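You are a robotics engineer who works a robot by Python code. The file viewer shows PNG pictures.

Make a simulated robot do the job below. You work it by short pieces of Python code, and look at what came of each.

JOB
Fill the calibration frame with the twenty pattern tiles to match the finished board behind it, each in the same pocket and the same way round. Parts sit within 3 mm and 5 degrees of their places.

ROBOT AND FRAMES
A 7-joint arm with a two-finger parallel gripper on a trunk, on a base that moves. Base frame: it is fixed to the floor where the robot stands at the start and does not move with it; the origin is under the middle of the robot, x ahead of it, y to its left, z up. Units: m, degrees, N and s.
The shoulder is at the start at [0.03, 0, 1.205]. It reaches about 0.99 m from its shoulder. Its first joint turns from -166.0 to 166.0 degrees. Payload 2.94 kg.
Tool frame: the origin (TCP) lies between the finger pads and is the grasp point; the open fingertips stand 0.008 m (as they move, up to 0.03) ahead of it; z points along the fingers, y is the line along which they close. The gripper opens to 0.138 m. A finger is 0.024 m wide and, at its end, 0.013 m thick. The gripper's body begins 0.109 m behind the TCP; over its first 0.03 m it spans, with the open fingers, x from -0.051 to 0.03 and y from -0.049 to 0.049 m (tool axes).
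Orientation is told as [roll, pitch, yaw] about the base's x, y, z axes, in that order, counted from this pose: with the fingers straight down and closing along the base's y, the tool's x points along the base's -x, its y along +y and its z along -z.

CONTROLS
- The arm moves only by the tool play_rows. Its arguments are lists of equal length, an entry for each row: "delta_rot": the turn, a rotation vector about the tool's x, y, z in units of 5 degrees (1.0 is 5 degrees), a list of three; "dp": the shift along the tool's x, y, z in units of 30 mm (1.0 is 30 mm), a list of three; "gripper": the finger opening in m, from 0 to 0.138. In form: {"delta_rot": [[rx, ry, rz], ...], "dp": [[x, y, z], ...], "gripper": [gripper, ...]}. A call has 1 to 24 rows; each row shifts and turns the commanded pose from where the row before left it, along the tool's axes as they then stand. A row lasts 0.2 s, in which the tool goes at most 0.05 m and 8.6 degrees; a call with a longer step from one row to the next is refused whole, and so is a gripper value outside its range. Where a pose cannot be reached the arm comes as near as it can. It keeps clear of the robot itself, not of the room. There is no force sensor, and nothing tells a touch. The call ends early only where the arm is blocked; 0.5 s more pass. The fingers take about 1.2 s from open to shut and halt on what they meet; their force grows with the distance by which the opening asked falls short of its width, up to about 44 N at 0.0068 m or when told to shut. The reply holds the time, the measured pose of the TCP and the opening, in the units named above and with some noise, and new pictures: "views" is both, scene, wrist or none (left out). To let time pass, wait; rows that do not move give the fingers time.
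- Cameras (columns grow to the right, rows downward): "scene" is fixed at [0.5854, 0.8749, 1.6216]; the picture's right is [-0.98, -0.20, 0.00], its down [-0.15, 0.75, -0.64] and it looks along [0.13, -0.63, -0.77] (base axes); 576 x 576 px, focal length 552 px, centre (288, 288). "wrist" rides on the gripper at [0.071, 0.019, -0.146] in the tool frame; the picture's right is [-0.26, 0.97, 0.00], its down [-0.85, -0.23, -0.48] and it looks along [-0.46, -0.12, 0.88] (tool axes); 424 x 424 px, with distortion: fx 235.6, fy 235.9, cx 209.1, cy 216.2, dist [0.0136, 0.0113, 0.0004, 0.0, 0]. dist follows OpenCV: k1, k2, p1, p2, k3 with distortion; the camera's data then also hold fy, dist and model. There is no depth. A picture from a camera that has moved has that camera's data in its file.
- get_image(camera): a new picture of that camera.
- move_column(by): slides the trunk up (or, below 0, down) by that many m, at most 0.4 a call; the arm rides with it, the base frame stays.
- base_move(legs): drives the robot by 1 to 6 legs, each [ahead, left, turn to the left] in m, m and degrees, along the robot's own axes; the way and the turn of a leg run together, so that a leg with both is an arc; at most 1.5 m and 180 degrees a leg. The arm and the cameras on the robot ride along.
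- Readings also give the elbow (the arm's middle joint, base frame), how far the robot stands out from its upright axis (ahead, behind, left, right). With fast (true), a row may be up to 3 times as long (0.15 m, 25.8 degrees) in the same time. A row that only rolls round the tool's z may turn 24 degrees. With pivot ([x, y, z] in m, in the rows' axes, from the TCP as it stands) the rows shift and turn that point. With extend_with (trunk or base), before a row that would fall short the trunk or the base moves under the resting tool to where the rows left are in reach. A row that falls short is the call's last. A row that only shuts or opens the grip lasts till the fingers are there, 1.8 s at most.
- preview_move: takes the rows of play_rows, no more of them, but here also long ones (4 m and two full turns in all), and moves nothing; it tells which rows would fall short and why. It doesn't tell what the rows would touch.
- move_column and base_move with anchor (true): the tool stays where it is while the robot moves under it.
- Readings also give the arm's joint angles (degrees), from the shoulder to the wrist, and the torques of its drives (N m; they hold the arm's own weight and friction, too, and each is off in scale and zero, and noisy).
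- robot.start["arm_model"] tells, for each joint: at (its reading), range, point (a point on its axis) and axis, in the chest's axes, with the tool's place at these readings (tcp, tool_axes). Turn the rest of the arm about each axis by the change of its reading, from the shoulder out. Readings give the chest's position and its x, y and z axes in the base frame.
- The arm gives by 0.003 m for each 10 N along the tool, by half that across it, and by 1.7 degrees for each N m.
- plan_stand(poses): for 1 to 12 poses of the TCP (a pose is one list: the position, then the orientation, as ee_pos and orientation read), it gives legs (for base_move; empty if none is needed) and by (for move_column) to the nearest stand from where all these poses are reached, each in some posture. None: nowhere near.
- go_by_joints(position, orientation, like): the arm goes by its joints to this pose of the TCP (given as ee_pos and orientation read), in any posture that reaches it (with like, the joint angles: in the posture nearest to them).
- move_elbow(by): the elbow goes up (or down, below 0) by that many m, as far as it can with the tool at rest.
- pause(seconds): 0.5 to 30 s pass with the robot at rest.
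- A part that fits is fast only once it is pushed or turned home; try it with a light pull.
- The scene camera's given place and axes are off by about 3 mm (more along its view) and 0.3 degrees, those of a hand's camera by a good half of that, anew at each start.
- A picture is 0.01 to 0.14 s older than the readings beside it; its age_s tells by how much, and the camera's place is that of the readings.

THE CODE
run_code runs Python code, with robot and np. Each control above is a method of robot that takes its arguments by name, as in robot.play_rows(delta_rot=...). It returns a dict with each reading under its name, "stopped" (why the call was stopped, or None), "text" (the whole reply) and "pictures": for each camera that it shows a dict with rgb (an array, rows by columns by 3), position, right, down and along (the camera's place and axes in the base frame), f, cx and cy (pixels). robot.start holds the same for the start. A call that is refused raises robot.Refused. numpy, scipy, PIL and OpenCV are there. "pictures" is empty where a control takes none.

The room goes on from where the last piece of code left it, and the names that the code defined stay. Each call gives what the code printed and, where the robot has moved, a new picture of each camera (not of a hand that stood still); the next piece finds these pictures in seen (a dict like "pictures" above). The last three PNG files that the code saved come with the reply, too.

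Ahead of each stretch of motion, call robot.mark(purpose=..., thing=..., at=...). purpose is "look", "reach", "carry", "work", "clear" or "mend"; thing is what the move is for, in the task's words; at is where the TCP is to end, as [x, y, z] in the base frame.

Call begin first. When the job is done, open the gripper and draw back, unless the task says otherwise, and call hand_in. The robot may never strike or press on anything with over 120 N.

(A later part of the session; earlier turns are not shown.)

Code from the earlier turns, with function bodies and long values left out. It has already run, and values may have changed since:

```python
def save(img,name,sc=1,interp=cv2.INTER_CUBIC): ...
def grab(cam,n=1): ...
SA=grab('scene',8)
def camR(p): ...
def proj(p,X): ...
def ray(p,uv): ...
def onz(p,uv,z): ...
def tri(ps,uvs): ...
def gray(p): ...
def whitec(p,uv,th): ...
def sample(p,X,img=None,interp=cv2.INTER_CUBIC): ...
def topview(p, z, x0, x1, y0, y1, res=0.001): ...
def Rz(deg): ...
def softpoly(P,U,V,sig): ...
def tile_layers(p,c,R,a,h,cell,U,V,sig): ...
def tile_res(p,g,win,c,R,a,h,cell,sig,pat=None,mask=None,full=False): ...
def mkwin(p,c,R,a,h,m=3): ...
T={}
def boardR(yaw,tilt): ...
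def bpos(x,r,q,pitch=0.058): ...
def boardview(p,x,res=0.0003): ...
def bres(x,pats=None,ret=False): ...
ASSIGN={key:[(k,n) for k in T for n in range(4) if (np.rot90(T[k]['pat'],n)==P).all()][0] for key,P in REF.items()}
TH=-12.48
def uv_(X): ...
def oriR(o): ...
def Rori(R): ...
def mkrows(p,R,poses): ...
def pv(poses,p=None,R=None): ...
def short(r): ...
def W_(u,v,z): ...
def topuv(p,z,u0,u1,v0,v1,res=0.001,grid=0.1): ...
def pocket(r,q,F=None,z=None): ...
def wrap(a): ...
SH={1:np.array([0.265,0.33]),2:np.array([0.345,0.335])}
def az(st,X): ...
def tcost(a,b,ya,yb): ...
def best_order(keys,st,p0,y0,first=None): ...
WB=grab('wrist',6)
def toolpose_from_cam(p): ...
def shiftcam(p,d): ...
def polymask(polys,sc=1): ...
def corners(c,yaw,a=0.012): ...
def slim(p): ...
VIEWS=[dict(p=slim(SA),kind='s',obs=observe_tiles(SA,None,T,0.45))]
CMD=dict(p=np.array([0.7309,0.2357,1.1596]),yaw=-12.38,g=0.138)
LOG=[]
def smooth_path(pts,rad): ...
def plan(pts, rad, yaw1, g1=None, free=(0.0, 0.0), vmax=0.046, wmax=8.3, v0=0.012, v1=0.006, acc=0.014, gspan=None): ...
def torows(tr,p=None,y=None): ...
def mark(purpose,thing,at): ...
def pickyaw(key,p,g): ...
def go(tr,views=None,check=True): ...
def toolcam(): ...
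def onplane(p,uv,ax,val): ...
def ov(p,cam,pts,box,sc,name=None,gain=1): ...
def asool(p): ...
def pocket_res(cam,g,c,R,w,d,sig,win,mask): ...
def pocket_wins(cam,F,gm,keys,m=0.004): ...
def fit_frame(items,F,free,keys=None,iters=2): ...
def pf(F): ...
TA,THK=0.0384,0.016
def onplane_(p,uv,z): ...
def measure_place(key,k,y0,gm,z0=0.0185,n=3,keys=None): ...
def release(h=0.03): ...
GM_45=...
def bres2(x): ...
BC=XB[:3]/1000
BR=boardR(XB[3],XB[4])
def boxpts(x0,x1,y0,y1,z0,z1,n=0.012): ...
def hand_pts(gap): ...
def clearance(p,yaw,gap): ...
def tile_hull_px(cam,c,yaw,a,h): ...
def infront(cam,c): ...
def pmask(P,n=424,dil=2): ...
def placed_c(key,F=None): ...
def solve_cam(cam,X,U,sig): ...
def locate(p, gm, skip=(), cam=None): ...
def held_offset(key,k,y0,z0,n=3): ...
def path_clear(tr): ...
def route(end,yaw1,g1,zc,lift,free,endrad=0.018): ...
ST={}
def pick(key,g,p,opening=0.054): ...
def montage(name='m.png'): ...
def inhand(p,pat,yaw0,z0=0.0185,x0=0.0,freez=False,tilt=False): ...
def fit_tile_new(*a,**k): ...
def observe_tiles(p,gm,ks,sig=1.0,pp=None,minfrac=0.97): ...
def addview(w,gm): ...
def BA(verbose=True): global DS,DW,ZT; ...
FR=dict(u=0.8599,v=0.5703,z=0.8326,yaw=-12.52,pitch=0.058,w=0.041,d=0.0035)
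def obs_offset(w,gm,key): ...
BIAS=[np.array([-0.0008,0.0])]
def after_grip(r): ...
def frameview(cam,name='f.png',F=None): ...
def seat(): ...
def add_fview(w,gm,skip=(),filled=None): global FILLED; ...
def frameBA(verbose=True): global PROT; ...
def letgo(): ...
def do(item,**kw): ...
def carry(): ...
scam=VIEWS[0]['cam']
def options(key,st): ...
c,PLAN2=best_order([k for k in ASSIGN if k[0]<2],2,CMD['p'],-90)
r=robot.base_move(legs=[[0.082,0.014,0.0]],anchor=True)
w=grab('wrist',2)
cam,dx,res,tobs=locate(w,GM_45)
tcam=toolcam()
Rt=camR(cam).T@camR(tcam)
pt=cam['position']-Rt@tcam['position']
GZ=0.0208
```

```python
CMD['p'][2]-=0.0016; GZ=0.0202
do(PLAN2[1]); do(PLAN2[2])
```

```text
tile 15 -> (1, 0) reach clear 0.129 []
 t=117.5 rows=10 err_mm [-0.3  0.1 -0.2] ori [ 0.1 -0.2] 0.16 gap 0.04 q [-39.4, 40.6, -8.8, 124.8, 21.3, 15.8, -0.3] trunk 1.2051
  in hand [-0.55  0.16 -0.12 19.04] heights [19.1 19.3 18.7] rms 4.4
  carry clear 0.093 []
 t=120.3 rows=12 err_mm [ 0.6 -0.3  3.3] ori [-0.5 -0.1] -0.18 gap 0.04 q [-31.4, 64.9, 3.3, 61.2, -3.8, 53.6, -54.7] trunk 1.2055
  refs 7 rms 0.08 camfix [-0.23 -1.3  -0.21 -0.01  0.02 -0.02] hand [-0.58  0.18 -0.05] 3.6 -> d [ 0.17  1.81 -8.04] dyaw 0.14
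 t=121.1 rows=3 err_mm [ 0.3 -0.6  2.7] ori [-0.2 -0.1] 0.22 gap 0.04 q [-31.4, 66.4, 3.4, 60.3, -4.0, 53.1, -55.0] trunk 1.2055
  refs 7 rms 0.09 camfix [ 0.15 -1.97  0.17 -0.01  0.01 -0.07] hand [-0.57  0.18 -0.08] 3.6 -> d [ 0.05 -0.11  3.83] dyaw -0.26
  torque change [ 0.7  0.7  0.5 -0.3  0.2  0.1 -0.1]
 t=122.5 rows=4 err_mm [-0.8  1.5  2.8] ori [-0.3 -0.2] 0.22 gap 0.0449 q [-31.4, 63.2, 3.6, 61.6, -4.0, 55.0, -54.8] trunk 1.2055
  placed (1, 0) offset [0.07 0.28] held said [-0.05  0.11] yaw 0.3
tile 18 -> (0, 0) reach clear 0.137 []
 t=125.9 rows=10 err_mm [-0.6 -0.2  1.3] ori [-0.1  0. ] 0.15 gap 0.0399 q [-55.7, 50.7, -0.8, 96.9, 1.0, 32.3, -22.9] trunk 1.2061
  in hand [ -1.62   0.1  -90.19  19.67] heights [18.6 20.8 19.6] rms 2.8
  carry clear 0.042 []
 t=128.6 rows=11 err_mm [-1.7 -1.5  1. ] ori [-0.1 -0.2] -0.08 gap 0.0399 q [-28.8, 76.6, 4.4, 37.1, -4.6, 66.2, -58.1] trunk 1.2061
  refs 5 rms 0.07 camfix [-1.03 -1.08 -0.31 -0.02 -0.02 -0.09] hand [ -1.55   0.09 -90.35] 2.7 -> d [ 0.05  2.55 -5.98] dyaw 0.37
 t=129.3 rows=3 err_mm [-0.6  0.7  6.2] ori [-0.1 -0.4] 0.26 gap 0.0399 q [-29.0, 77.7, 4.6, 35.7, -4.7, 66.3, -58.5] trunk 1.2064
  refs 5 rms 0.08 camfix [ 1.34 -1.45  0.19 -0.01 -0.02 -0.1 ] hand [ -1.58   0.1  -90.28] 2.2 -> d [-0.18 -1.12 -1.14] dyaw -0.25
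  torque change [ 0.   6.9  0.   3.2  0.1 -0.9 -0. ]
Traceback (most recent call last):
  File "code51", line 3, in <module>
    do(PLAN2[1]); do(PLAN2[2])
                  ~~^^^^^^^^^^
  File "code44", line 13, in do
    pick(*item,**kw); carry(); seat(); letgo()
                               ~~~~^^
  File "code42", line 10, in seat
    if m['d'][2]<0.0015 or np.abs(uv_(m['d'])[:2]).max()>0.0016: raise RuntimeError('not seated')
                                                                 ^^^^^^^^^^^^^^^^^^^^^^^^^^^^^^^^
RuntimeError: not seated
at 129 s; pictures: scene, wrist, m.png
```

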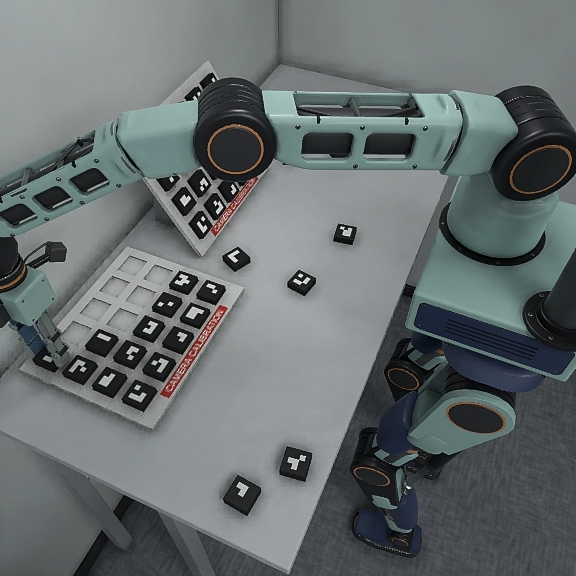

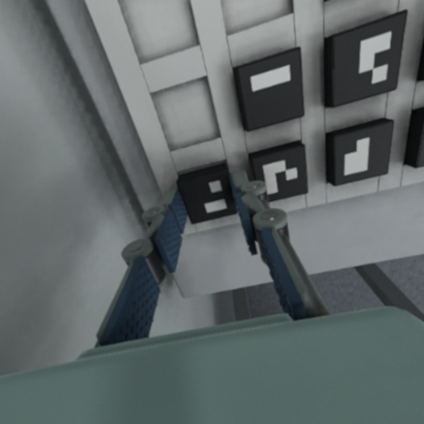

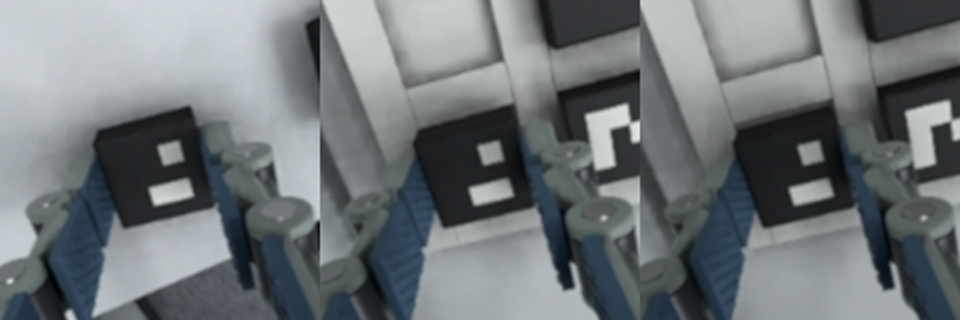

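```python
d=ST['m2']['d']; p=CMD['p'].copy(); tg=p+[d[0]*0.8,d[1]*0.8,0.0078]
mark('mend','pattern tile',tg)
r=go([(p+[0,0,0.0065],CMD['yaw'],0.033),(tg,CMD['yaw'],0.033)]); ST['tq']=r['joint torques']
ST['m']=held_offset(ST['key'],ST['k'],ST['y0'],ST['z0'])
```

```text
t=130.1 rows=2 err_mm [ 0.3 -0.2  1.3] ori [-0.3 -0.2] 0.26 gap 0.0399 q [-29.0, 77.2, 4.5, 36.1, -4.7, 66.6, -58.4] trunk 1.2058
  refs 5 rms 0.06 camfix [ 0.77 -0.93 -0.21 -0.01 -0.02 -0.04] hand [ -1.58   0.09 -90.27] 2.6 -> d [-0.44 -0.1  -4.49] dyaw -0.21
at 130 s; pictures: scene, wrist
```

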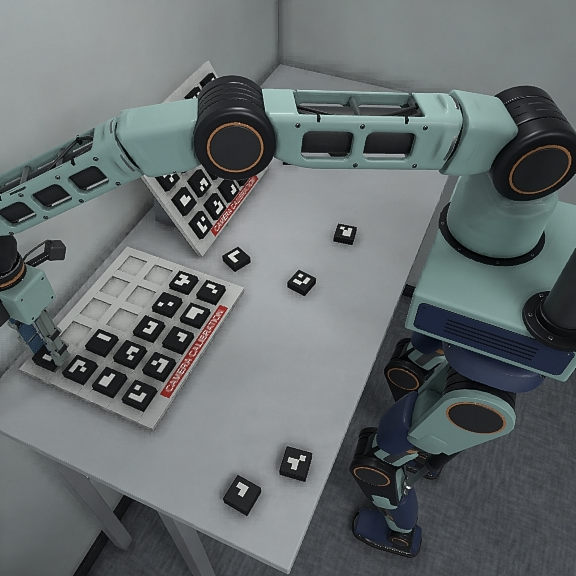

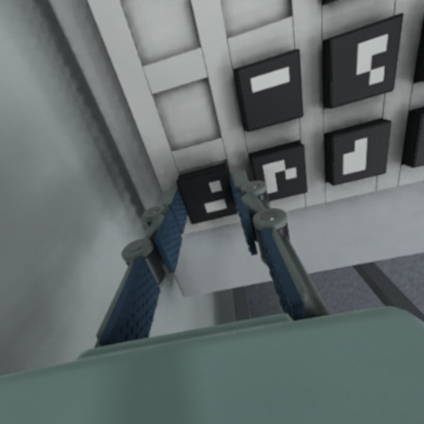

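```python
def seat():
    key=ST['key']
    for stage in range(2):
        m=ST['m']; d=m['d']
        if m['n']<3 or m['rms']>0.55 or m['e']>10 or np.hypot(*d[:2])>0.0045 or abs(m['dy'])>2 or not -0.011<d[2]<-0.0023: raise RuntimeError('odd hover')
        y=CMD['yaw']+m['dy']*0.6; p=CMD['p'].copy(); c=d[:2]*0.8
        tg=p+[c[0],c[1],d[2]-0.0041]; mid=p+[c[0],c[1],min(0,d[2]+0.0038)]
        mark('carry','pattern tile',tg)
        if stage==0 and np.hypot(*d[:2])>0.002:
            r=go([(mid,y,0.033)]); ST['m']=held_offset(key,ST['k'],ST['y0'],ST['z0']); continue
        break
    r=go([(mid,y,0.033),(mid+(tg-mid)*0.4,y,0.033),(tg,y,0.033)])
    ST['m2']=m=held_offset(key,ST['k'],ST['y0'],ST['z0'],n=2); print('  torque change',(np.array(r['joint torques'])-ST['tq']).round(1))
    if m['d'][2]<0.0015 or np.abs(uv_(m['d'])[:2]).max()>0.0016: raise RuntimeError('not seated')
seat(); letgo(); montage()
```

```text
t=131.0 rows=3 err_mm [ 1.9 -0.1  2.1] ori [-0.3 -0.2] 0.38 gap 0.0399 q [-29.0, 78.0, 4.5, 35.9, -4.8, 66.0, -58.4] trunk 1.2059
  refs 5 rms 0.05 camfix [ 0.43 -1.63 -0.13 -0.01 -0.01 -0.02] hand [ -1.58   0.09 -90.35] 2.9 -> d [0.37 0.19 3.48] dyaw -0.14
  torque change [-0.5  0.8 -0.4  1.5 -0.  -0.1  0. ]
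 t=132.8 rows=4 err_mm [-0.2  0.9  0.6] ori [-0.2 -0.2] 0.08 gap 0.0448 q [-29.0, 74.7, 4.6, 37.7, -4.8, 67.5, -57.9] trunk 1.2058
  placed (0, 0) offset [-0.37  0.22] held said [-0.37 -0.19] yaw -0.12
at 133 s; pictures: scene, wrist, m.png
```

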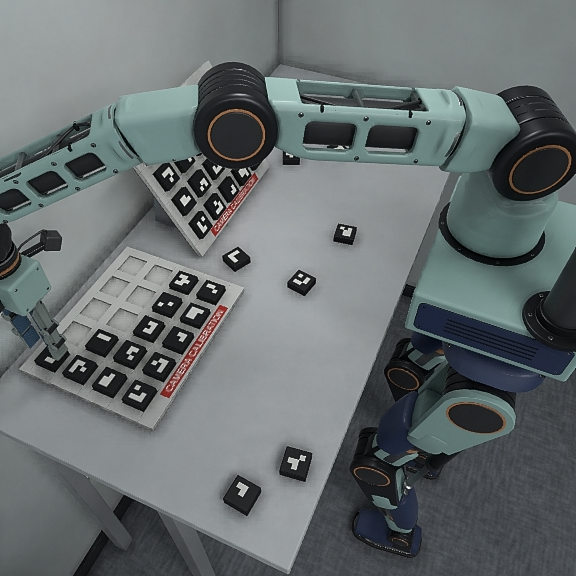

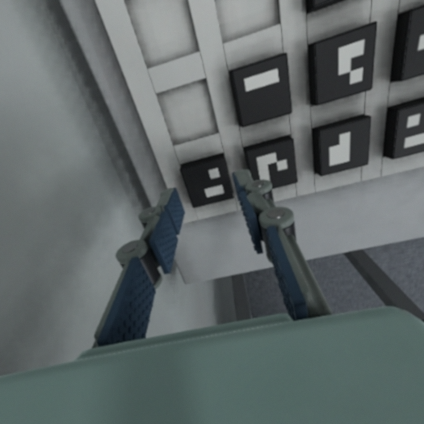

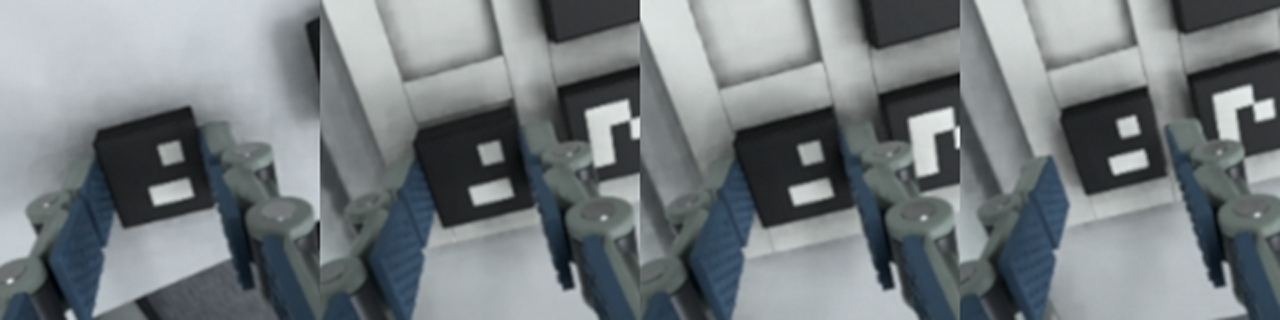

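```python
BP={0:[],90:[],-90:[]}
for p_,b in zip([0,90,0,-90,0,0,-90,-90,0,90,90],BIAS[1:]): BP[p_].append(b)
print({k:(np.array(v)*1000).round(1).tolist() for k,v in BP.items()})
def carry():
    key,p,x=ST['key'],ST['p'],ST['x']; yw=FR['yaw']+p
    hov=pocket(*key,FR)-oriR([0,0,yw])@np.array([x[0]/1000,0,0]); hov[2]=FR['z']+0.0066+THK+ST['z0']
    b=np.mean(BP[p][-4:],0)*0.8; hov[:2]+=b
    tr,c,via=route(hov,yw,0.033,0.904,0.03,(0.015,0.018),0.015)
    print('  carry clear',round(c,3),via)
    mark('carry','pattern tile',hov-[0,0,0.0105]); r=go(tr)
    if not 0.038<r['finger_gap']<0.042: raise RuntimeError('gap %s'%r['finger_gap'])
    ST['m']=held_offset(key,ST['k'],ST['y0'],ST['z0']); ST['tq']=r['joint torques']; BP[p].append(b+ST['m']['d'][:2])
do(PLAN2[3]); do(PLAN2[4])
```

```text
{0: [[1.0, 1.4], [0.1, 2.0], [0.7, 0.9], [0.1, 2.1], [-0.5, 1.0]], 90: [[0.3, 0.8], [0.2, 2.2], [0.1, 3.2]], -90: [[0.2, 0.1], [0.4, 0.2], [-0.6, -0.4]]}
tile 19 -> (1, 2) reach clear 0.083 []
 t=136.8 rows=13 err_mm [-1.1  0.5 -1.5] ori [-0.2  0.1] -0.17 gap 0.0399 q [-63.7, 46.8, 0.4, 107.1, -1.2, 26.1, -19.8] trunk 1.2059
  in hand [ -1.92  -0.21 -90.34  18.03] heights [17.9 18.  18.2] rms 2.4
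  carry clear 0.09 []
 t=141.9 rows=23 err_mm [ 1.1  0.8 -0.7] ori [0.3 0.2] 0.32 gap 0.0399 q [-45.9, 63.6, -37.0, 78.7, 43.4, 51.8, 87.1] trunk 1.2052
  refs 11 rms 0.11 camfix [ 0.36 -0.37  0.24 -0.06 -0.01 -0.01] hand [ -1.92  -0.2  -90.6 ] 3.3 -> d [-0.56  0.43 -4.8 ] dyaw 0.22
 t=142.7 rows=3 err_mm [-0.6  1.2 -0.2] ori [0.2 0.2] 0.19 gap 0.0399 q [-45.7, 64.4, -36.5, 78.5, 43.7, 51.1, 87.1] trunk 1.2052
  refs 9 rms 0.13 camfix [-1.01 -0.59  0.22 -0.11  0.01  0.05] hand [ -1.95  -0.2  -90.58] 3.3 -> d [ 0.43 -0.51  3.58] dyaw 0.13
  torque change [-0.1  1.3  0.2 -0.2  0.2 -0.2  0.1]
 t=144.2 rows=4 err_mm [0.9 1.3 1. ] ori [0.3 0.2] 0.19 gap 0.0448 q [-47.2, 62.0, -39.2, 79.2, 43.7, 54.0, 87.0] trunk 1.2055
  placed (1, 2) offset [-0.14  0.49] held said [-0.43  0.51] yaw 0.67
tile 9 -> (1, 3) reach clear 0.042 []
 t=148.5 rows=15 err_mm [ 3.5 -0.1 -1. ] ori [ 0.1 -0.1] 0.17 gap 0.0398 q [19.1, 36.5, -8.1, 141.4, 65.2, 5.3, -8.7] trunk 1.2068
  in hand [ 0.72  0.24 89.68 18.19] heights [18.  18.5 18.1] rms 2.0
  carry clear 0.027 [array([0.72, 0.34, 0.9 ])]
 t=153.6 rows=23 err_mm [ 0.1 -0.2 -0.9] ori [-0.3 -0.1] 0.12 gap 0.0398 q [-16.9, 54.6, 2.2, 84.5, -2.7, 40.6, -69.7] trunk 1.2065
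  refs 12 rms 0.12 camfix [ 0.37 -0.83  0.42  0.02  0.03 -0.02] hand [ 0.74  0.24 89.72] 4.1 -> d [ 0.55  0.29 -4.43] dyaw 0.1
 t=154.6 rows=3 err_mm [0.8 0.4 0.1] ori [-0.1  0. ] 0.06 gap 0.0398 q [-17.0, 55.7, 2.2, 83.9, -2.8, 40.4, -69.6] trunk 1.2064
  refs 12 rms 0.1 camfix [ 0.67 -0.07 -0.31 -0.02  0.03 -0.05] hand [ 0.77  0.25 89.7 ] 4.2 -> d [-0.1   0.1   3.31] dyaw 0.21
  torque change [-0.2 -0.4  0.  -1.7 -0.1 -0.6  0. ]
 t=156.1 rows=4 err_mm [-0.4  0.4  1.4] ori [-0.1 -0.1] 0.16 gap 0.0446 q [-17.6, 52.2, 1.2, 84.6, -1.3, 43.0, -70.6] trunk 1.2051
  placed (1, 3) offset [0.39 0.32] held said [ 0.1 -0.1] yaw -0.13
at 156 s; pictures: scene, wrist, m.png
```

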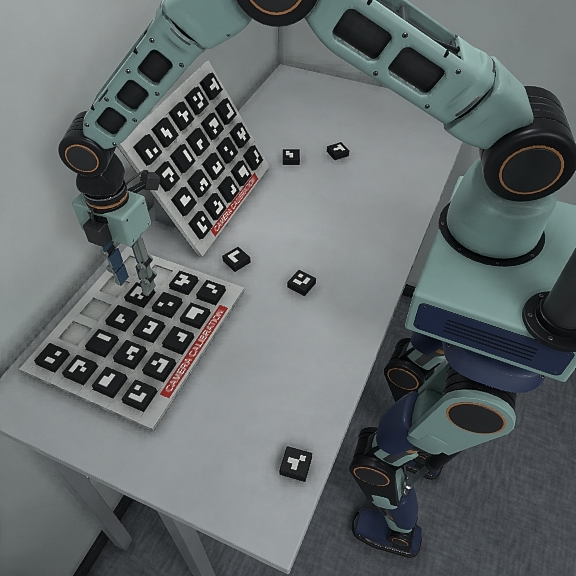

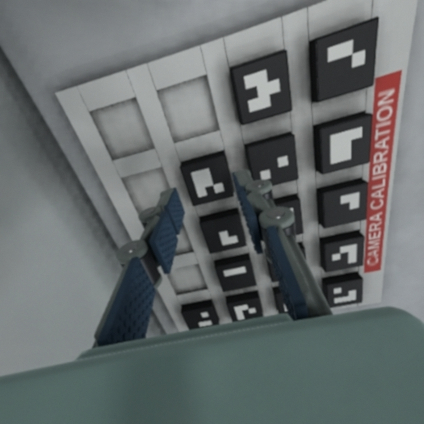

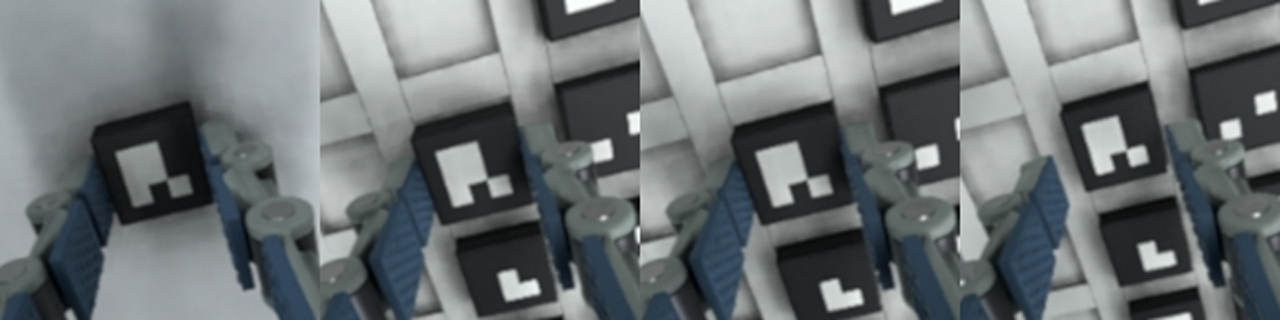

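```python
key,g,p=PLAN2[5]; k=ASSIGN[key][0]; yw=pickyaw(key,p,g); tg=T[k]['c']+[0,0,GZ-0.0003]
tr,c,via=route(tg,yw,0.052,0.898,0,(0.0,0.025),0.022); print(via)
for p_,y_,g_ in tr: print(uv_(p_).round(3),round(y_-TH),round(clearance(p_,y_,g_),3))
# the board's low left corner, from the hand camera
cam=locate(ST['w3'],GM_45)[0]
for w_ in (WB,):
    cam=VIEWS[2]['cam']
    pts=[(BC+BR@[a,b,-0.012],(255,0,0)) for a in(0.124,-0.137) for b in(0.155,-0.155)]
    ov(WB,cam,pts,(150,270,160,340),5,'w.png',1.2)
ov(SA,VIEWS[0]['cam'],pts,(100,290,50,280),4,'g.png');
```

```text
[array([0.78, 0.42, 0.9 ])]
[0.875 0.503 0.895] 86 0.066
[0.851 0.481 0.896] 82 0.074
[0.819 0.451 0.897] 78 0.047
[0.79  0.416 0.898] 74 0.021
[0.777 0.381 0.898] 70 0.023
[0.774 0.356 0.886] 66 0.017
[0.774 0.354 0.867] 65 0.009
[0.774 0.354 0.857] 65 0.011
at 156 s; pictures: w.png, g.png
```

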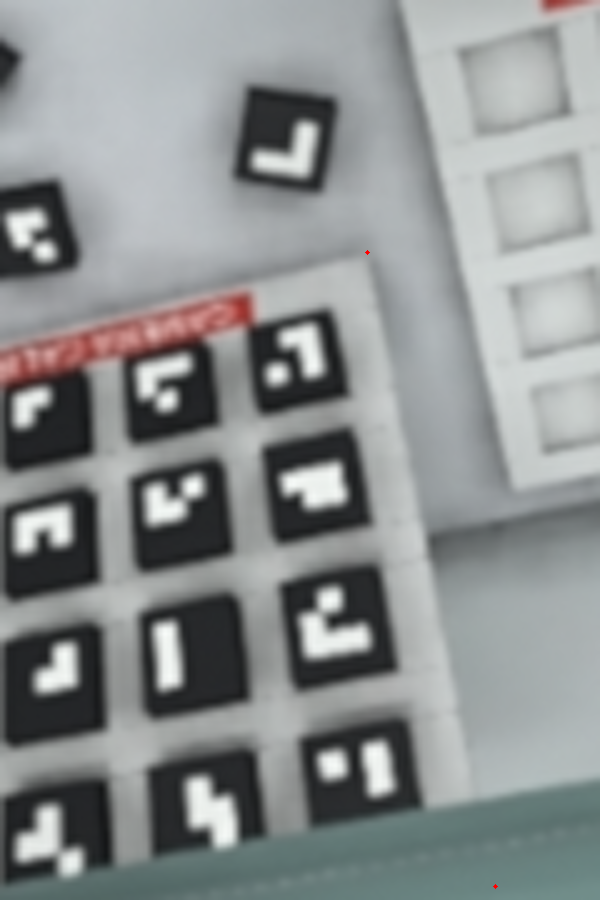

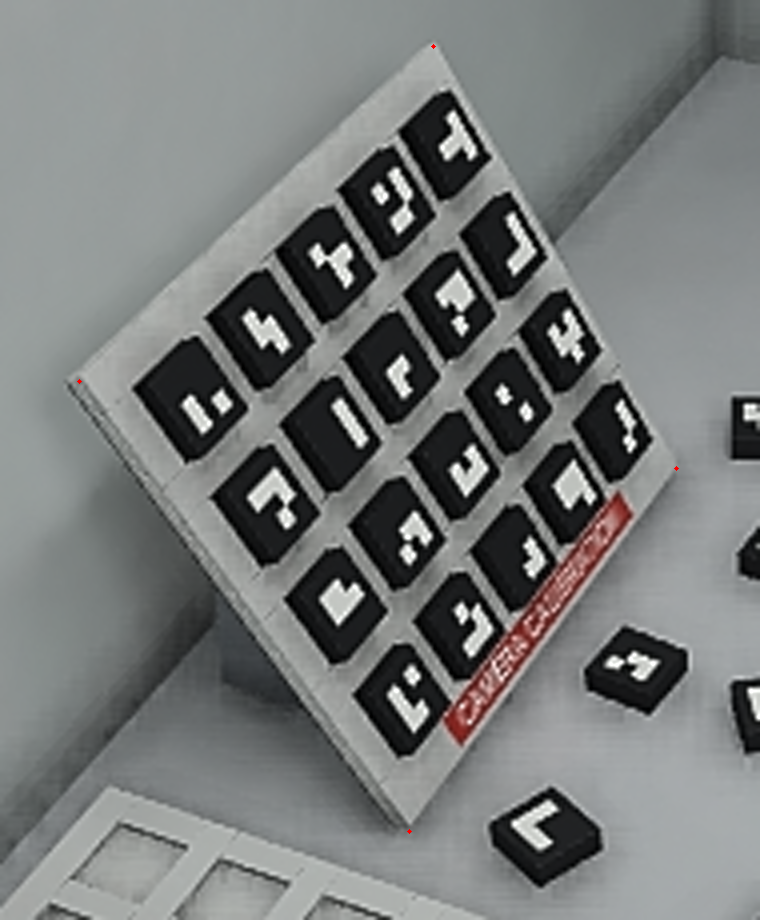

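```python
do(PLAN2[5],opening=0.052); do(PLAN2[6])
```

```text
tile 11 -> (1, 4) reach clear 0.017 [array([0.78, 0.42, 0.9 ])]
 t=159.0 rows=9 err_mm [ 1.4 -1.9 -1.4] ori [ 0.  -0.3] 0.13 gap 0.0399 q [-3.7, 43.4, -1.7, 116.1, 4.1, 20.4, -66.3] trunk 1.2052
  in hand [ -1.99  -0.17 -90.08  17.46] heights [17.2 18.1 17.1] rms 3.1
  carry clear 0.021 [array([0.72, 0.42, 0.9 ])]
 t=163.6 rows=21 err_mm [-0.5  0.7 -0.3] ori [ 0.1 -0.1] -0.08 gap 0.0399 q [-38.9, 60.9, -39.5, 88.4, 47.7, 48.5, 71.4] trunk 1.2071
  refs 7 rms 0.09 camfix [-0.1   0.06 -0.04 -0.01  0.06 -0.12] hand [ -1.96  -0.16 -90.34] 4.0 -> d [ 0.03 -0.42 -5.1 ] dyaw 0.39
 t=164.7 rows=3 err_mm [0.1 1.  0.7] ori [ 0.1 -0.1] -0.21 gap 0.0399 q [-38.4, 61.9, -38.8, 88.0, 48.1, 47.8, 71.0] trunk 1.2071
  refs 5 rms 0.09 camfix [ 0.72 -0.51 -1.04  0.01  0.01 -0.08] hand [ -1.94  -0.16 -90.39] 3.9 -> d [-0.04  0.29  3.82] dyaw 0.36
  torque change [-0.3 -0.4 -0.1  0.9  0.  -0.2  0. ]
 t=166.1 rows=4 err_mm [0.1 1.4 1.1] ori [ 0.1 -0.1] 0.19 gap 0.0449 q [-39.4, 58.5, -40.3, 89.0, 46.0, 49.9, 71.7] trunk 1.207
  placed (1, 4) offset [-0.45 -0.5 ] held said [ 0.04 -0.29] yaw 0.38
tile 12 -> (0, 3) reach clear 0.026 []
 t=169.5 rows=11 err_mm [-0.5  0.7 -0.7] ori [0. 0.] -0.34 gap 0.0399 q [-24.7, 38.2, -20.4, 141.9, 82.9, 12.4, 26.8] trunk 1.2066
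  in hand [-0.71 -0.12 89.86 18.06] heights [17.7 18.8 17.7] rms 3.5
  carry clear 0.032 []
 t=172.9 rows=15 err_mm [ 0.9  0.9 -1.7] ori [ 0.  -0.3] -0.08 gap 0.0399 q [-28.5, 64.1, -21.7, 68.2, 25.0, 51.8, 3.0] trunk 1.2067
  refs 6 rms 0.09 camfix [-0.8  -0.83  0.04 -0.02  0.04 -0.02] hand [-0.52 -0.12 89.64] 4.9 -> d [-0.06 -0.15 -4.57] dyaw 0.4
 t=173.8 rows=3 err_mm [ 0.6  0.  -0.3] ori [ 0.  -0.3] 0.08 gap 0.0399 q [-28.3, 64.9, -21.4, 68.0, 25.0, 51.3, 2.5] trunk 1.2067
  refs 6 rms 0.12 camfix [ 0.35 -1.36 -0.1  -0.04  0.05 -0.05] hand [-0.61 -0.11 89.88] 5.5 -> d [0.67 0.01 3.86] dyaw -0.28
  torque change [ 0.3 -0.   0.1 -0.   0.   0.  -0. ]
 t=175.2 rows=4 err_mm [1.  1.2 1.9] ori [ 0.1 -0.4] 0.08 gap 0.0448 q [-28.7, 61.4, -21.9, 69.1, 24.0, 53.4, 2.9] trunk 1.2066
  placed (0, 3) offset [-0.1   0.18] held said [-0.67 -0.01] yaw -0.07
at 175 s; pictures: scene, wrist, m.png
```

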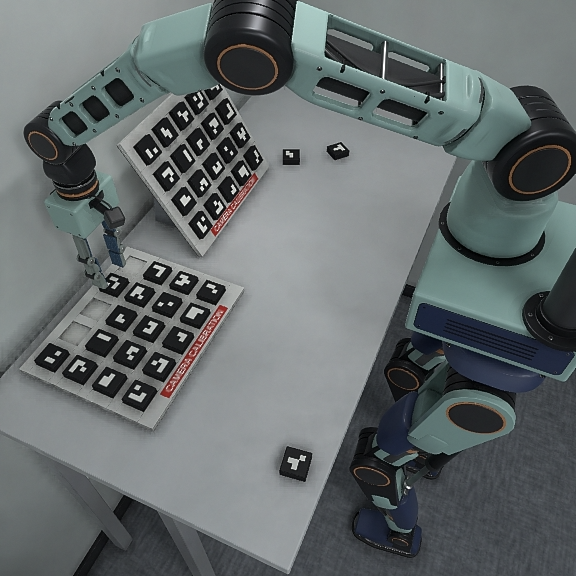

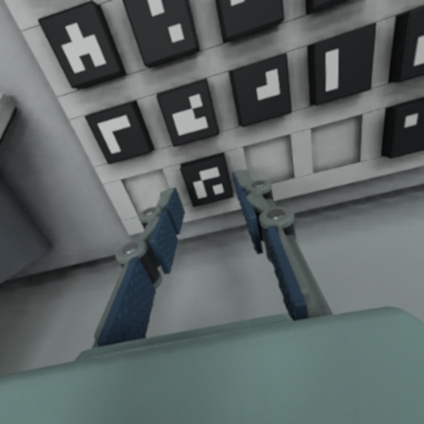

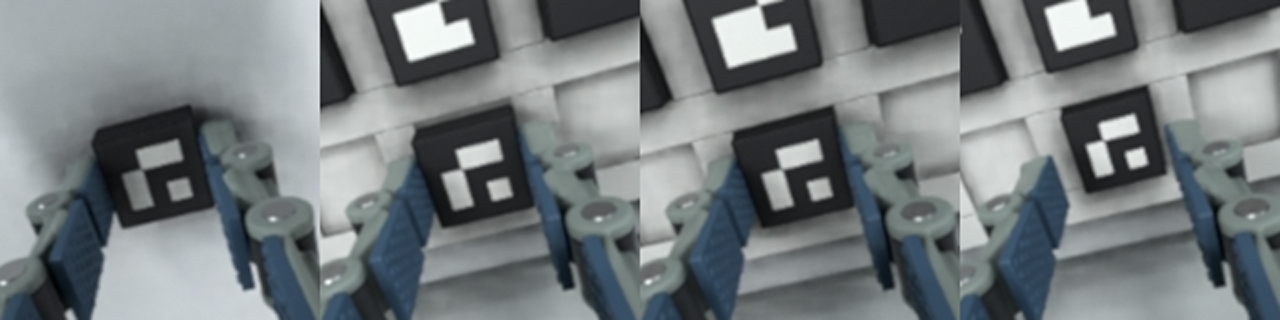

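```python
def route(end,yaw1,g1,zc,lift,free,endrad=0.018):
    a=CMD['p'].copy()
    need=min(0.025,clearance(end,yaw1,max(g1,.04))+0.002,clearance(a,CMD['yaw'],max(CMD['g'],.04))+0.002)
    ua,ub=uv_(a),uv_(end); lo,hi=sorted([ua[1],ub[1]])
    cands=[[]]+[[W_(u,v,zc)] for u in (0.80,0.78,0.76,0.74,0.72) for v in (0.45,0.42,0.34) if lo<v<hi]
    if lo<0.1:
        for u in (0.79,0.77,0.75,0.73):
            for v in (0.40,0.43,0.46):
                for v2 in (0.10,0.06):
                    c=[W_(u,v,zc),W_(u,v2,zc)]; cands.append(c if ua[1]>ub[1] else c[::-1])
    def ln(c): 
        P=np.array([a]+c+[end])[:,:2]; return np.linalg.norm(np.diff(P,axis=0),axis=1).sum()
    for via in sorted(cands,key=ln):
        pts=([[a[0],a[1],zc]] if lift else [])+via+[[end[0],end[1],zc],end]
        rad=([(lift,0.06)] if lift else [])+[0.12]*len(via)+[(0.07,endrad)]
        tr=plan(pts,rad,yaw1,g1,free=free,wmax=8.45,v1=0.005)
        fine=[(CMD['p'],CMD['yaw'],CMD['g'])]+tr
        cs=[clearance((p1+p2)/2,(y1+y2)/2,max(g2,0.04)) for (p1,y1,_),(p2,y2,g2) in zip(fine[1:-2],fine[2:-1])]
        c=min(path_clear(tr),min(cs))
        if c>=need: return tr,c,[uv_(v).round(2) for v in via]
    raise RuntimeError('no clear route')
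keep=dict(CMD)
for key,g,p in PLAN2[7:9]:
    k=ASSIGN[key][0]; yw=pickyaw(key,p,g); tg=T[k]['c']+[0,0,GZ-0.0003]
    tr,c,via=route(tg,yw,0.054,0.898,0,(0.0,0.025),0.022); print(key,len(tr),via,[round(float(clearance(*t)),3) for t in tr])
    CMD.update(p=tg,yaw=yw,g=0.033); hov=pocket(*key,FR,0.873)
    tr,c,via=route(hov,FR['yaw']+p,0.033,0.904,0.03,(0.015,0.018),0.015); print(len(tr),via,[round(float(clearance(t[0],t[1],0.04)),3) for t in tr])
    CMD.update(p=pocket(*key,FR,0.893),yaw=FR['yaw']+p,g=0.045)
CMD.update(keep)
```

```text
(0, 4) 18 [array([0.78, 0.45, 0.9 ])] [0.047, 0.065, 0.048, 0.031, 0.035, 0.043, 0.043, 0.047, 0.051, 0.055, 0.059, 0.064, 0.068, 0.076, 0.099, 0.118, 0.116, 0.113]
19 [array([0.77, 0.1 , 0.9 ]), array([0.77, 0.46, 0.9 ])] [0.125, 0.114, 0.081, 0.057, 0.049, 0.044, 0.042, 0.042, 0.043, 0.043, 0.044, 0.049, 0.04, 0.04, 0.026, 0.026, 0.027, 0.028, 0.028]
Traceback (most recent call last):
  File "code57", line 26, in <module>
    tr,c,via=route(tg,yw,0.054,0.898,0,(0.0,0.025),0.022); print(key,len(tr),via,[round(float(clearance(*t)),3) for t in tr])
             ~~~~~^^^^^^^^^^^^^^^^^^^^^^^^^^^^^^^^^^^^^^^
  File "code57", line 22, in route
    raise RuntimeError('no clear route')
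RuntimeError: no clear route
at 175 s; pictures: none, as the robot has not moved
```

```python
CMD.update(keep); print(CMD,LOG[-1]['cmd'])
def route(end,yaw1,g1,zc,lift,free,endrad=0.018):
    a=CMD['p'].copy()
    need=min(0.025,clearance(end,yaw1,max(g1,.04))-0.001,clearance(a,CMD['yaw'],max(CMD['g'],.04))-0.001)
    ua,ub=uv_(a),uv_(end); lo,hi=sorted([ua[1],ub[1]])
    cands=[[]]+[[W_(u,v,zc)] for u in (0.80,0.78,0.76,0.74,0.72) for v in (0.45,0.42,0.34) if lo<v<hi]
    if lo<0.1:
        for u in (0.79,0.77,0.75,0.73):
            for v in (0.40,0.43,0.46):
                for v2 in (0.10,0.06):
                    c=[W_(u,v,zc),W_(u,v2,zc)]; cands.append(c if ua[1]>ub[1] else c[::-1])
    def ln(c): 
        P=np.array([a]+c+[end])[:,:2]; return np.linalg.norm(np.diff(P,axis=0),axis=1).sum()
    best=-1
    for via in sorted(cands,key=ln):
        pts=([[a[0],a[1],zc]] if lift else [])+via+[[end[0],end[1],zc],end]
        rad=([(lift,0.06)] if lift else [])+[0.12]*len(via)+[(0.07,endrad)]
        tr=plan(pts,rad,yaw1,g1,free=free,wmax=8.45,v1=0.005)
        fine=[(CMD['p'],CMD['yaw'],CMD['g'])]+tr
        cs=[clearance((p1+p2)/2,(y1+y2)/2,max(g2,0.04)) for (p1,y1,_),(p2,y2,g2) in zip(fine[1:-2],fine[2:-1])]
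        c=min(path_clear(tr),min(cs)); best=max(best,c)
        if c>=need: return tr,c,[uv_(v).round(2) for v in via]
    raise RuntimeError('no clear route %.3f %.3f'%(best,need))
do(PLAN2[7])
keep=dict(CMD)
try:
    key,g,p=PLAN2[8]
    k=ASSIGN[key][0]; yw=pickyaw(key,p,g); tg=T[k]['c']+[0,0,GZ-0.0003]
    tr,c,via=route(tg,yw,0.054,0.898,0,(0.0,0.025),0.022); print(key,len(tr),via,[round(float(clearance(*t)),3) for t in tr])
    CMD.update(p=tg,yaw=yw,g=0.033); hov=pocket(*key,FR,0.873)
    tr,c,via=route(hov,FR['yaw']+p,0.033,0.904,0.03,(0.015,0.018),0.015); print(len(tr),via,[round(float(clearance(t[0],t[1],0.04)),3) for t in tr])
finally: CMD.update(keep)
```

```text
{'p': array([1.0345009 , 0.29675313, 0.89459095]), 'yaw': np.float64(-12.279436700792044), 'g': 0.045} {'p': array([1.0345009 , 0.29675313, 0.89459095]), 'yaw': np.float64(-12.279436700792044), 'g': 0.045}
tile 2 -> (0, 4) reach clear 0.026 [array([0.78, 0.45, 0.9 ])]
 t=180.2 rows=19 err_mm [ 1.5  0.  -2.9] ori [0.1 0.1] -0.09 gap 0.0401 q [28.1, 56.2, -25.8, 92.9, 35.2, 39.2, -32.3] trunk 1.2063
  in hand [-0.23 -0.05 90.27 15.74] heights [14.9 16.6 15.7] rms 2.0
Traceback (most recent call last):
  File "code58", line 25, in <module>
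    do(PLAN2[7])
    ~~^^^^^^^^^^
  File "code44", line 13, in do
    pick(*item,**kw); carry(); seat(); letgo()
    ~~~~^^^^^^^^^^^^
  File "code33", line 27, in pick
    after_grip(r)
    ~~~~~~~~~~^^^
  File "code40", line 9, in after_grip
    if np.ptp(zs)>0.003 or not 0.016<z0<0.022 or e>9 or abs(x[0])>5 or abs(x[1])>1.0 or abs(x[2]-ST['y0'])>2: raise RuntimeError('odd grip')
                                                                                                              ^^^^^^^^^^^^^^^^^^^^^^^^^^^^^^
RuntimeError: odd grip
at 180 s; pictures: scene, wrist, m.png
```

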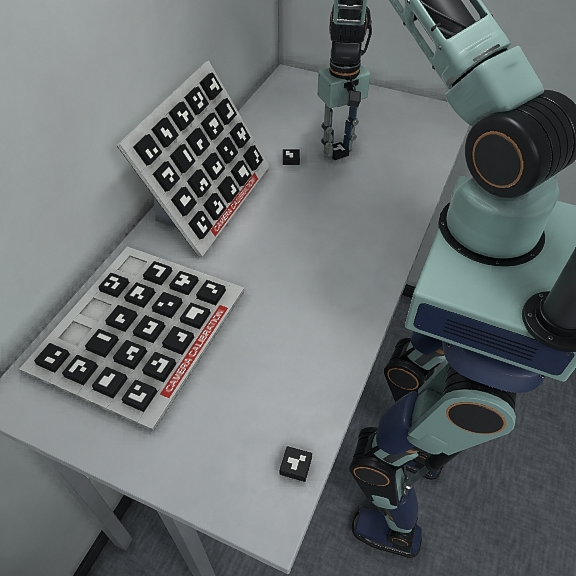

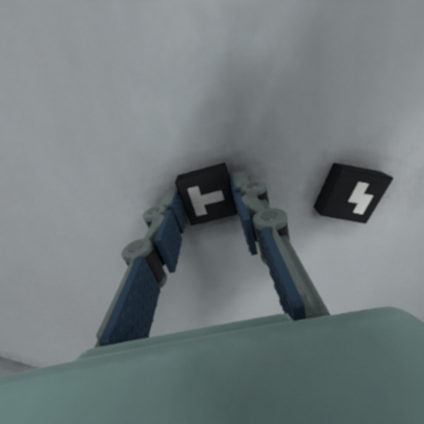

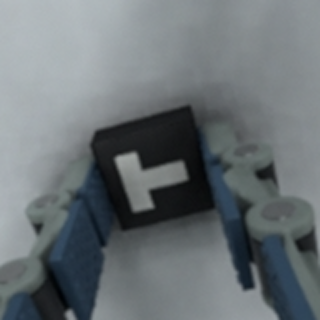

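```python
carry(); seat(); letgo(); montage()
keep=dict(CMD)
try:
    key,g,p=PLAN2[8]
    k=ASSIGN[key][0]; yw=pickyaw(key,p,g); tg=T[k]['c']+[0,0,GZ-0.0003]
    tr,c,via=route(tg,yw,0.054,0.898,0,(0.0,0.025),0.022); print(key,len(tr),via,[round(float(clearance(*t)),3) for t in tr])
    CMD.update(p=tg,yaw=yw,g=0.033); hov=pocket(*key,FR,0.873)
    tr,c,via=route(hov,FR['yaw']+p,0.033,0.904,0.03,(0.015,0.018),0.015); print(len(tr),via,[round(float(clearance(t[0],t[1],0.04)),3) for t in tr])
finally: CMD.update(keep)
```

```text
carry clear 0.026 [array([0.77, 0.1 , 0.9 ]), array([0.77, 0.46, 0.9 ])]
 t=184.4 rows=19 err_mm [ 1.6 -0.6 -0.4] ori [ 0.2 -0.2] -0.08 gap 0.0401 q [-23.4, 62.3, -21.1, 72.4, 25.1, 49.6, -3.4] trunk 1.2062
  refs 5 rms 0.1 camfix [-1.11 -0.63  0.21 -0.01  0.03  0.08] hand [-0.2  -0.06 90.21] 3.7 -> d [-0.12  0.31 -4.68] dyaw -0.31
 t=185.3 rows=3 err_mm [ 1.3  0.2 -0.6] ori [ 0.1 -0.2] 0.11 gap 0.0401 q [-23.3, 63.2, -20.9, 72.1, 25.2, 49.0, -3.3] trunk 1.2063
  refs 5 rms 0.13 camfix [-0.72 -0.27 -0.54 -0.02  0.04  0.15] hand [-0.27 -0.06 90.24] 4.2 -> d [ 0.52 -0.57  2.85] dyaw -0.27
  torque change [-0.2  2.4 -0.1  0.4 -0.  -0.4 -0. ]
 t=186.8 rows=4 err_mm [0.4 0.7 0.4] ori [ 0.1 -0.2] 0.11 gap 0.0448 q [-23.8, 59.9, -21.4, 73.3, 24.3, 51.0, -2.9] trunk 1.2062
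  placed (0, 4) offset [-0.2   0.71] held said [-0.52  0.57] yaw -0.43
(0, 1) 17 [array([0.75, 0.46, 0.9 ]), array([0.75, 0.1 , 0.9 ])] [0.027, 0.028, 0.03, 0.034, 0.041, 0.056, 0.059, 0.059, 0.058, 0.057, 0.055, 0.049, 0.043, 0.037, 0.028, 0.022, 0.024]
19 [array([0.77, 0.1 , 0.9 ]), array([0.77, 0.4 , 0.9 ])] [0.024, 0.035, 0.03, 0.033, 0.036, 0.036, 0.035, 0.035, 0.03, 0.022, 0.027, 0.056, 0.09, 0.094, 0.07, 0.05, 0.036, 0.033, 0.033]
at 187 s; pictures: scene, wrist, m.png
```

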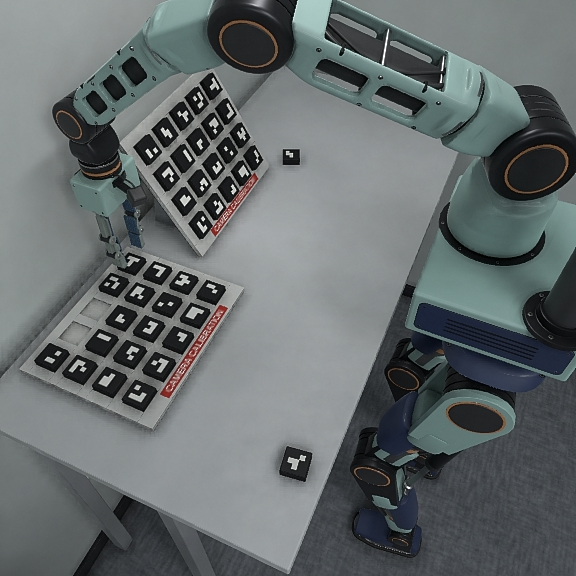

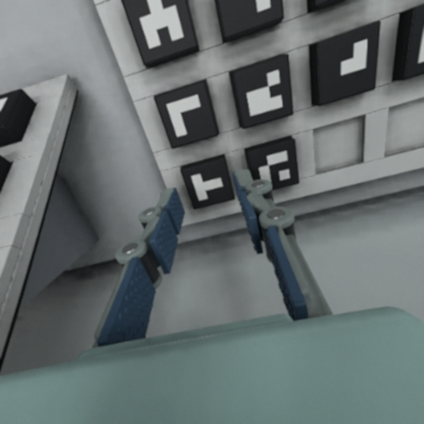

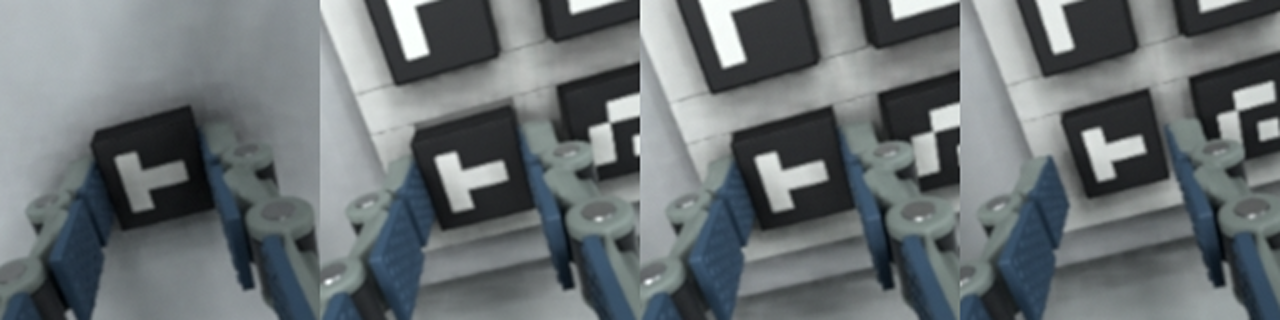

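```python
GZ=0.0215
do(PLAN2[8]); GZ=0.0202
```

```text
tile 1 -> (0, 1) reach clear 0.023 [array([0.77, 0.46, 0.9 ]), array([0.77, 0.1 , 0.9 ])]
 t=191.4 rows=17 err_mm [0.4 0.7 1.1] ori [-0.1 -0.1] -0.25 gap 0.04 q [26.9, 55.6, -11.7, 86.7, 15.2, 39.2, -70.0] trunk 1.2058
  in hand [-0.39  0.18 -0.11 21.29] heights [20.5 21.9 21.5] rms 1.9
  carry clear 0.022 [array([0.77, 0.1 , 0.9 ]), array([0.77, 0.4 , 0.9 ])]
 t=195.6 rows=19 err_mm [ 1.5  0.7 -0.9] ori [ 0.  -0.4] 0.12 gap 0.04 q [-26.6, 69.6, -1.0, 51.5, 1.5, 58.8, -64.4] trunk 1.2063
  refs 7 rms 0.05 camfix [ 1.21 -0.57 -0.56 -0.02  0.02 -0.07] hand [-0.33  0.21 -0.17] 2.4 -> d [ 0.17 -1.36 -5.32] dyaw 0.04
 t=196.6 rows=3 err_mm [-0.3  0.6  1.4] ori [ 0.  -0.4] -0.0 gap 0.04 q [-26.5, 70.4, -0.9, 51.2, 1.4, 58.2, -64.5] trunk 1.2063
  refs 7 rms 0.06 camfix [ 1.06 -0.83 -0.14 -0.02  0.   -0.  ] hand [-0.36  0.21 -0.17] 2.7 -> d [0.22 0.37 3.46] dyaw 0.07
  torque change [-0.2  0.3 -0.1  0.3 -0.   0.   0. ]
 t=198.4 rows=4 err_mm [0.1 1.2 0.5] ori [-0.2  0.1] -0.0 gap 0.0446 q [-26.7, 67.4, -1.1, 52.2, 1.0, 60.2, -64.1] trunk 1.2063
  placed (0, 1) offset [-0.06 -0.31] held said [-0.22 -0.37] yaw -0.12
at 198 s; pictures: scene, wrist, m.png
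```

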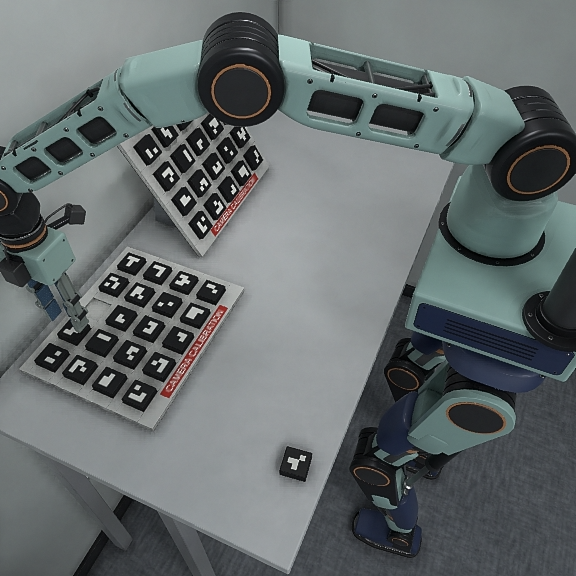

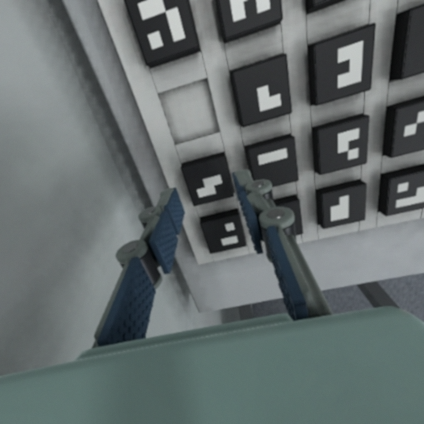

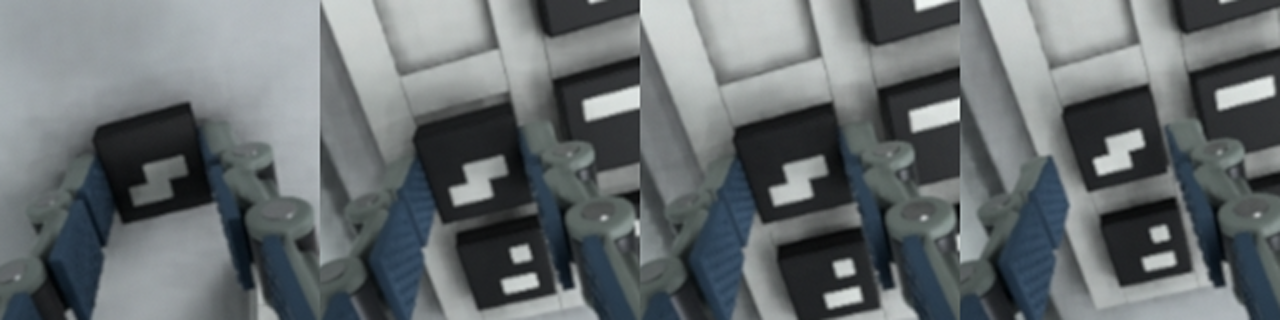

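```python
do(PLAN2[9]); frameBA()
```

```text
tile 20 -> (0, 2) reach clear 0.062 []
 t=202.5 rows=15 err_mm [ 0.   0.7 -1.2] ori [ 0.  -0.1] 0.12 gap 0.0401 q [-66.4, 40.4, -0.4, 124.6, 0.9, 14.8, -32.3] trunk 1.2065
  in hand [ -0.5   -0.17 -90.29  18.41] heights [18.3 18.3 18.6] rms 3.3
  carry clear 0.033 []
 t=203.6 rows=3 err_mm [2.7 0.9 1.5] ori [-0.1 -0.2] -0.05 gap 0.0401 q [-68.3, 34.3, -5.6, 125.0, 8.7, 20.8, -24.0] trunk 1.2072
 t=208.3 rows=22 err_mm [-0.2  0.2 -0.6] ori [0.2 0. ] 0.22 gap 0.0401 q [-41.4, 72.2, -41.8, 61.3, 46.2, 61.2, 89.6] trunk 1.2047
  refs 10 rms 0.06 camfix [-0.25  0.17 -0.43  0.01  0.05 -0.08] hand [ -0.52  -0.22 -90.61] 4.5 -> d [-0.69 -0.98 -4.73] dyaw 0.36
 t=209.2 rows=3 err_mm [2.4 1.2 0.9] ori [0.2 0. ] 0.1 gap 0.0401 q [-41.1, 72.9, -41.4, 61.2, 46.4, 60.5, 89.4] trunk 1.2047
  refs 10 rms 0.07 camfix [-0.07 -0.65  0.84 -0.04  0.01 -0.03] hand [ -0.5   -0.21 -90.64] 4.2 -> d [-0.29  0.13  3.22] dyaw 0.32
  torque change [ 0.1  1.   0.1 -1.1 -0.1  0.   0.1]
 t=210.6 rows=4 err_mm [0.8 1.3 0.7] ori [0.4 0. ] 0.0 gap 0.0446 q [-41.7, 69.9, -42.2, 62.2, 45.0, 62.5, 89.7] trunk 1.2046
  placed (0, 2) offset [ 0.01 -0.38] held said [ 0.29 -0.13] yaw -0.25
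  PROT 11.35 rms 0.38 {(2, 2): [0.3, 0.1], (3, 2): [-0.6, -0.4], (2, 4): [0.1, 0.3], (2, 1): [0.1, -0.5], (3, 3): [-0.6, 0.5], (2, 3): [-0.0, -0.6], (3, 4): [0.1, -0.5], (3, 0): [-0.2, 0.3], (3, 1): [0.2, -0.1], (2, 0): [-0.8, -0.3], (1, 1): [-0.8, -0.1], (1, 0): [-0.0, 0.2], (0, 0): [-0.4, 0.2], (1, 2): [-0.3, 0.4], (1, 3): [0.4, 0.4], (1, 4): [-0.3, -0.3], (0, 3): [-0.2, -0.0], (0, 4): [-0.4, 0.6], (0, 1): [-0.1, -0.3], (0, 2): [0.1, -0.3]}
at 211 s; pictures: scene, wrist, m.png
```

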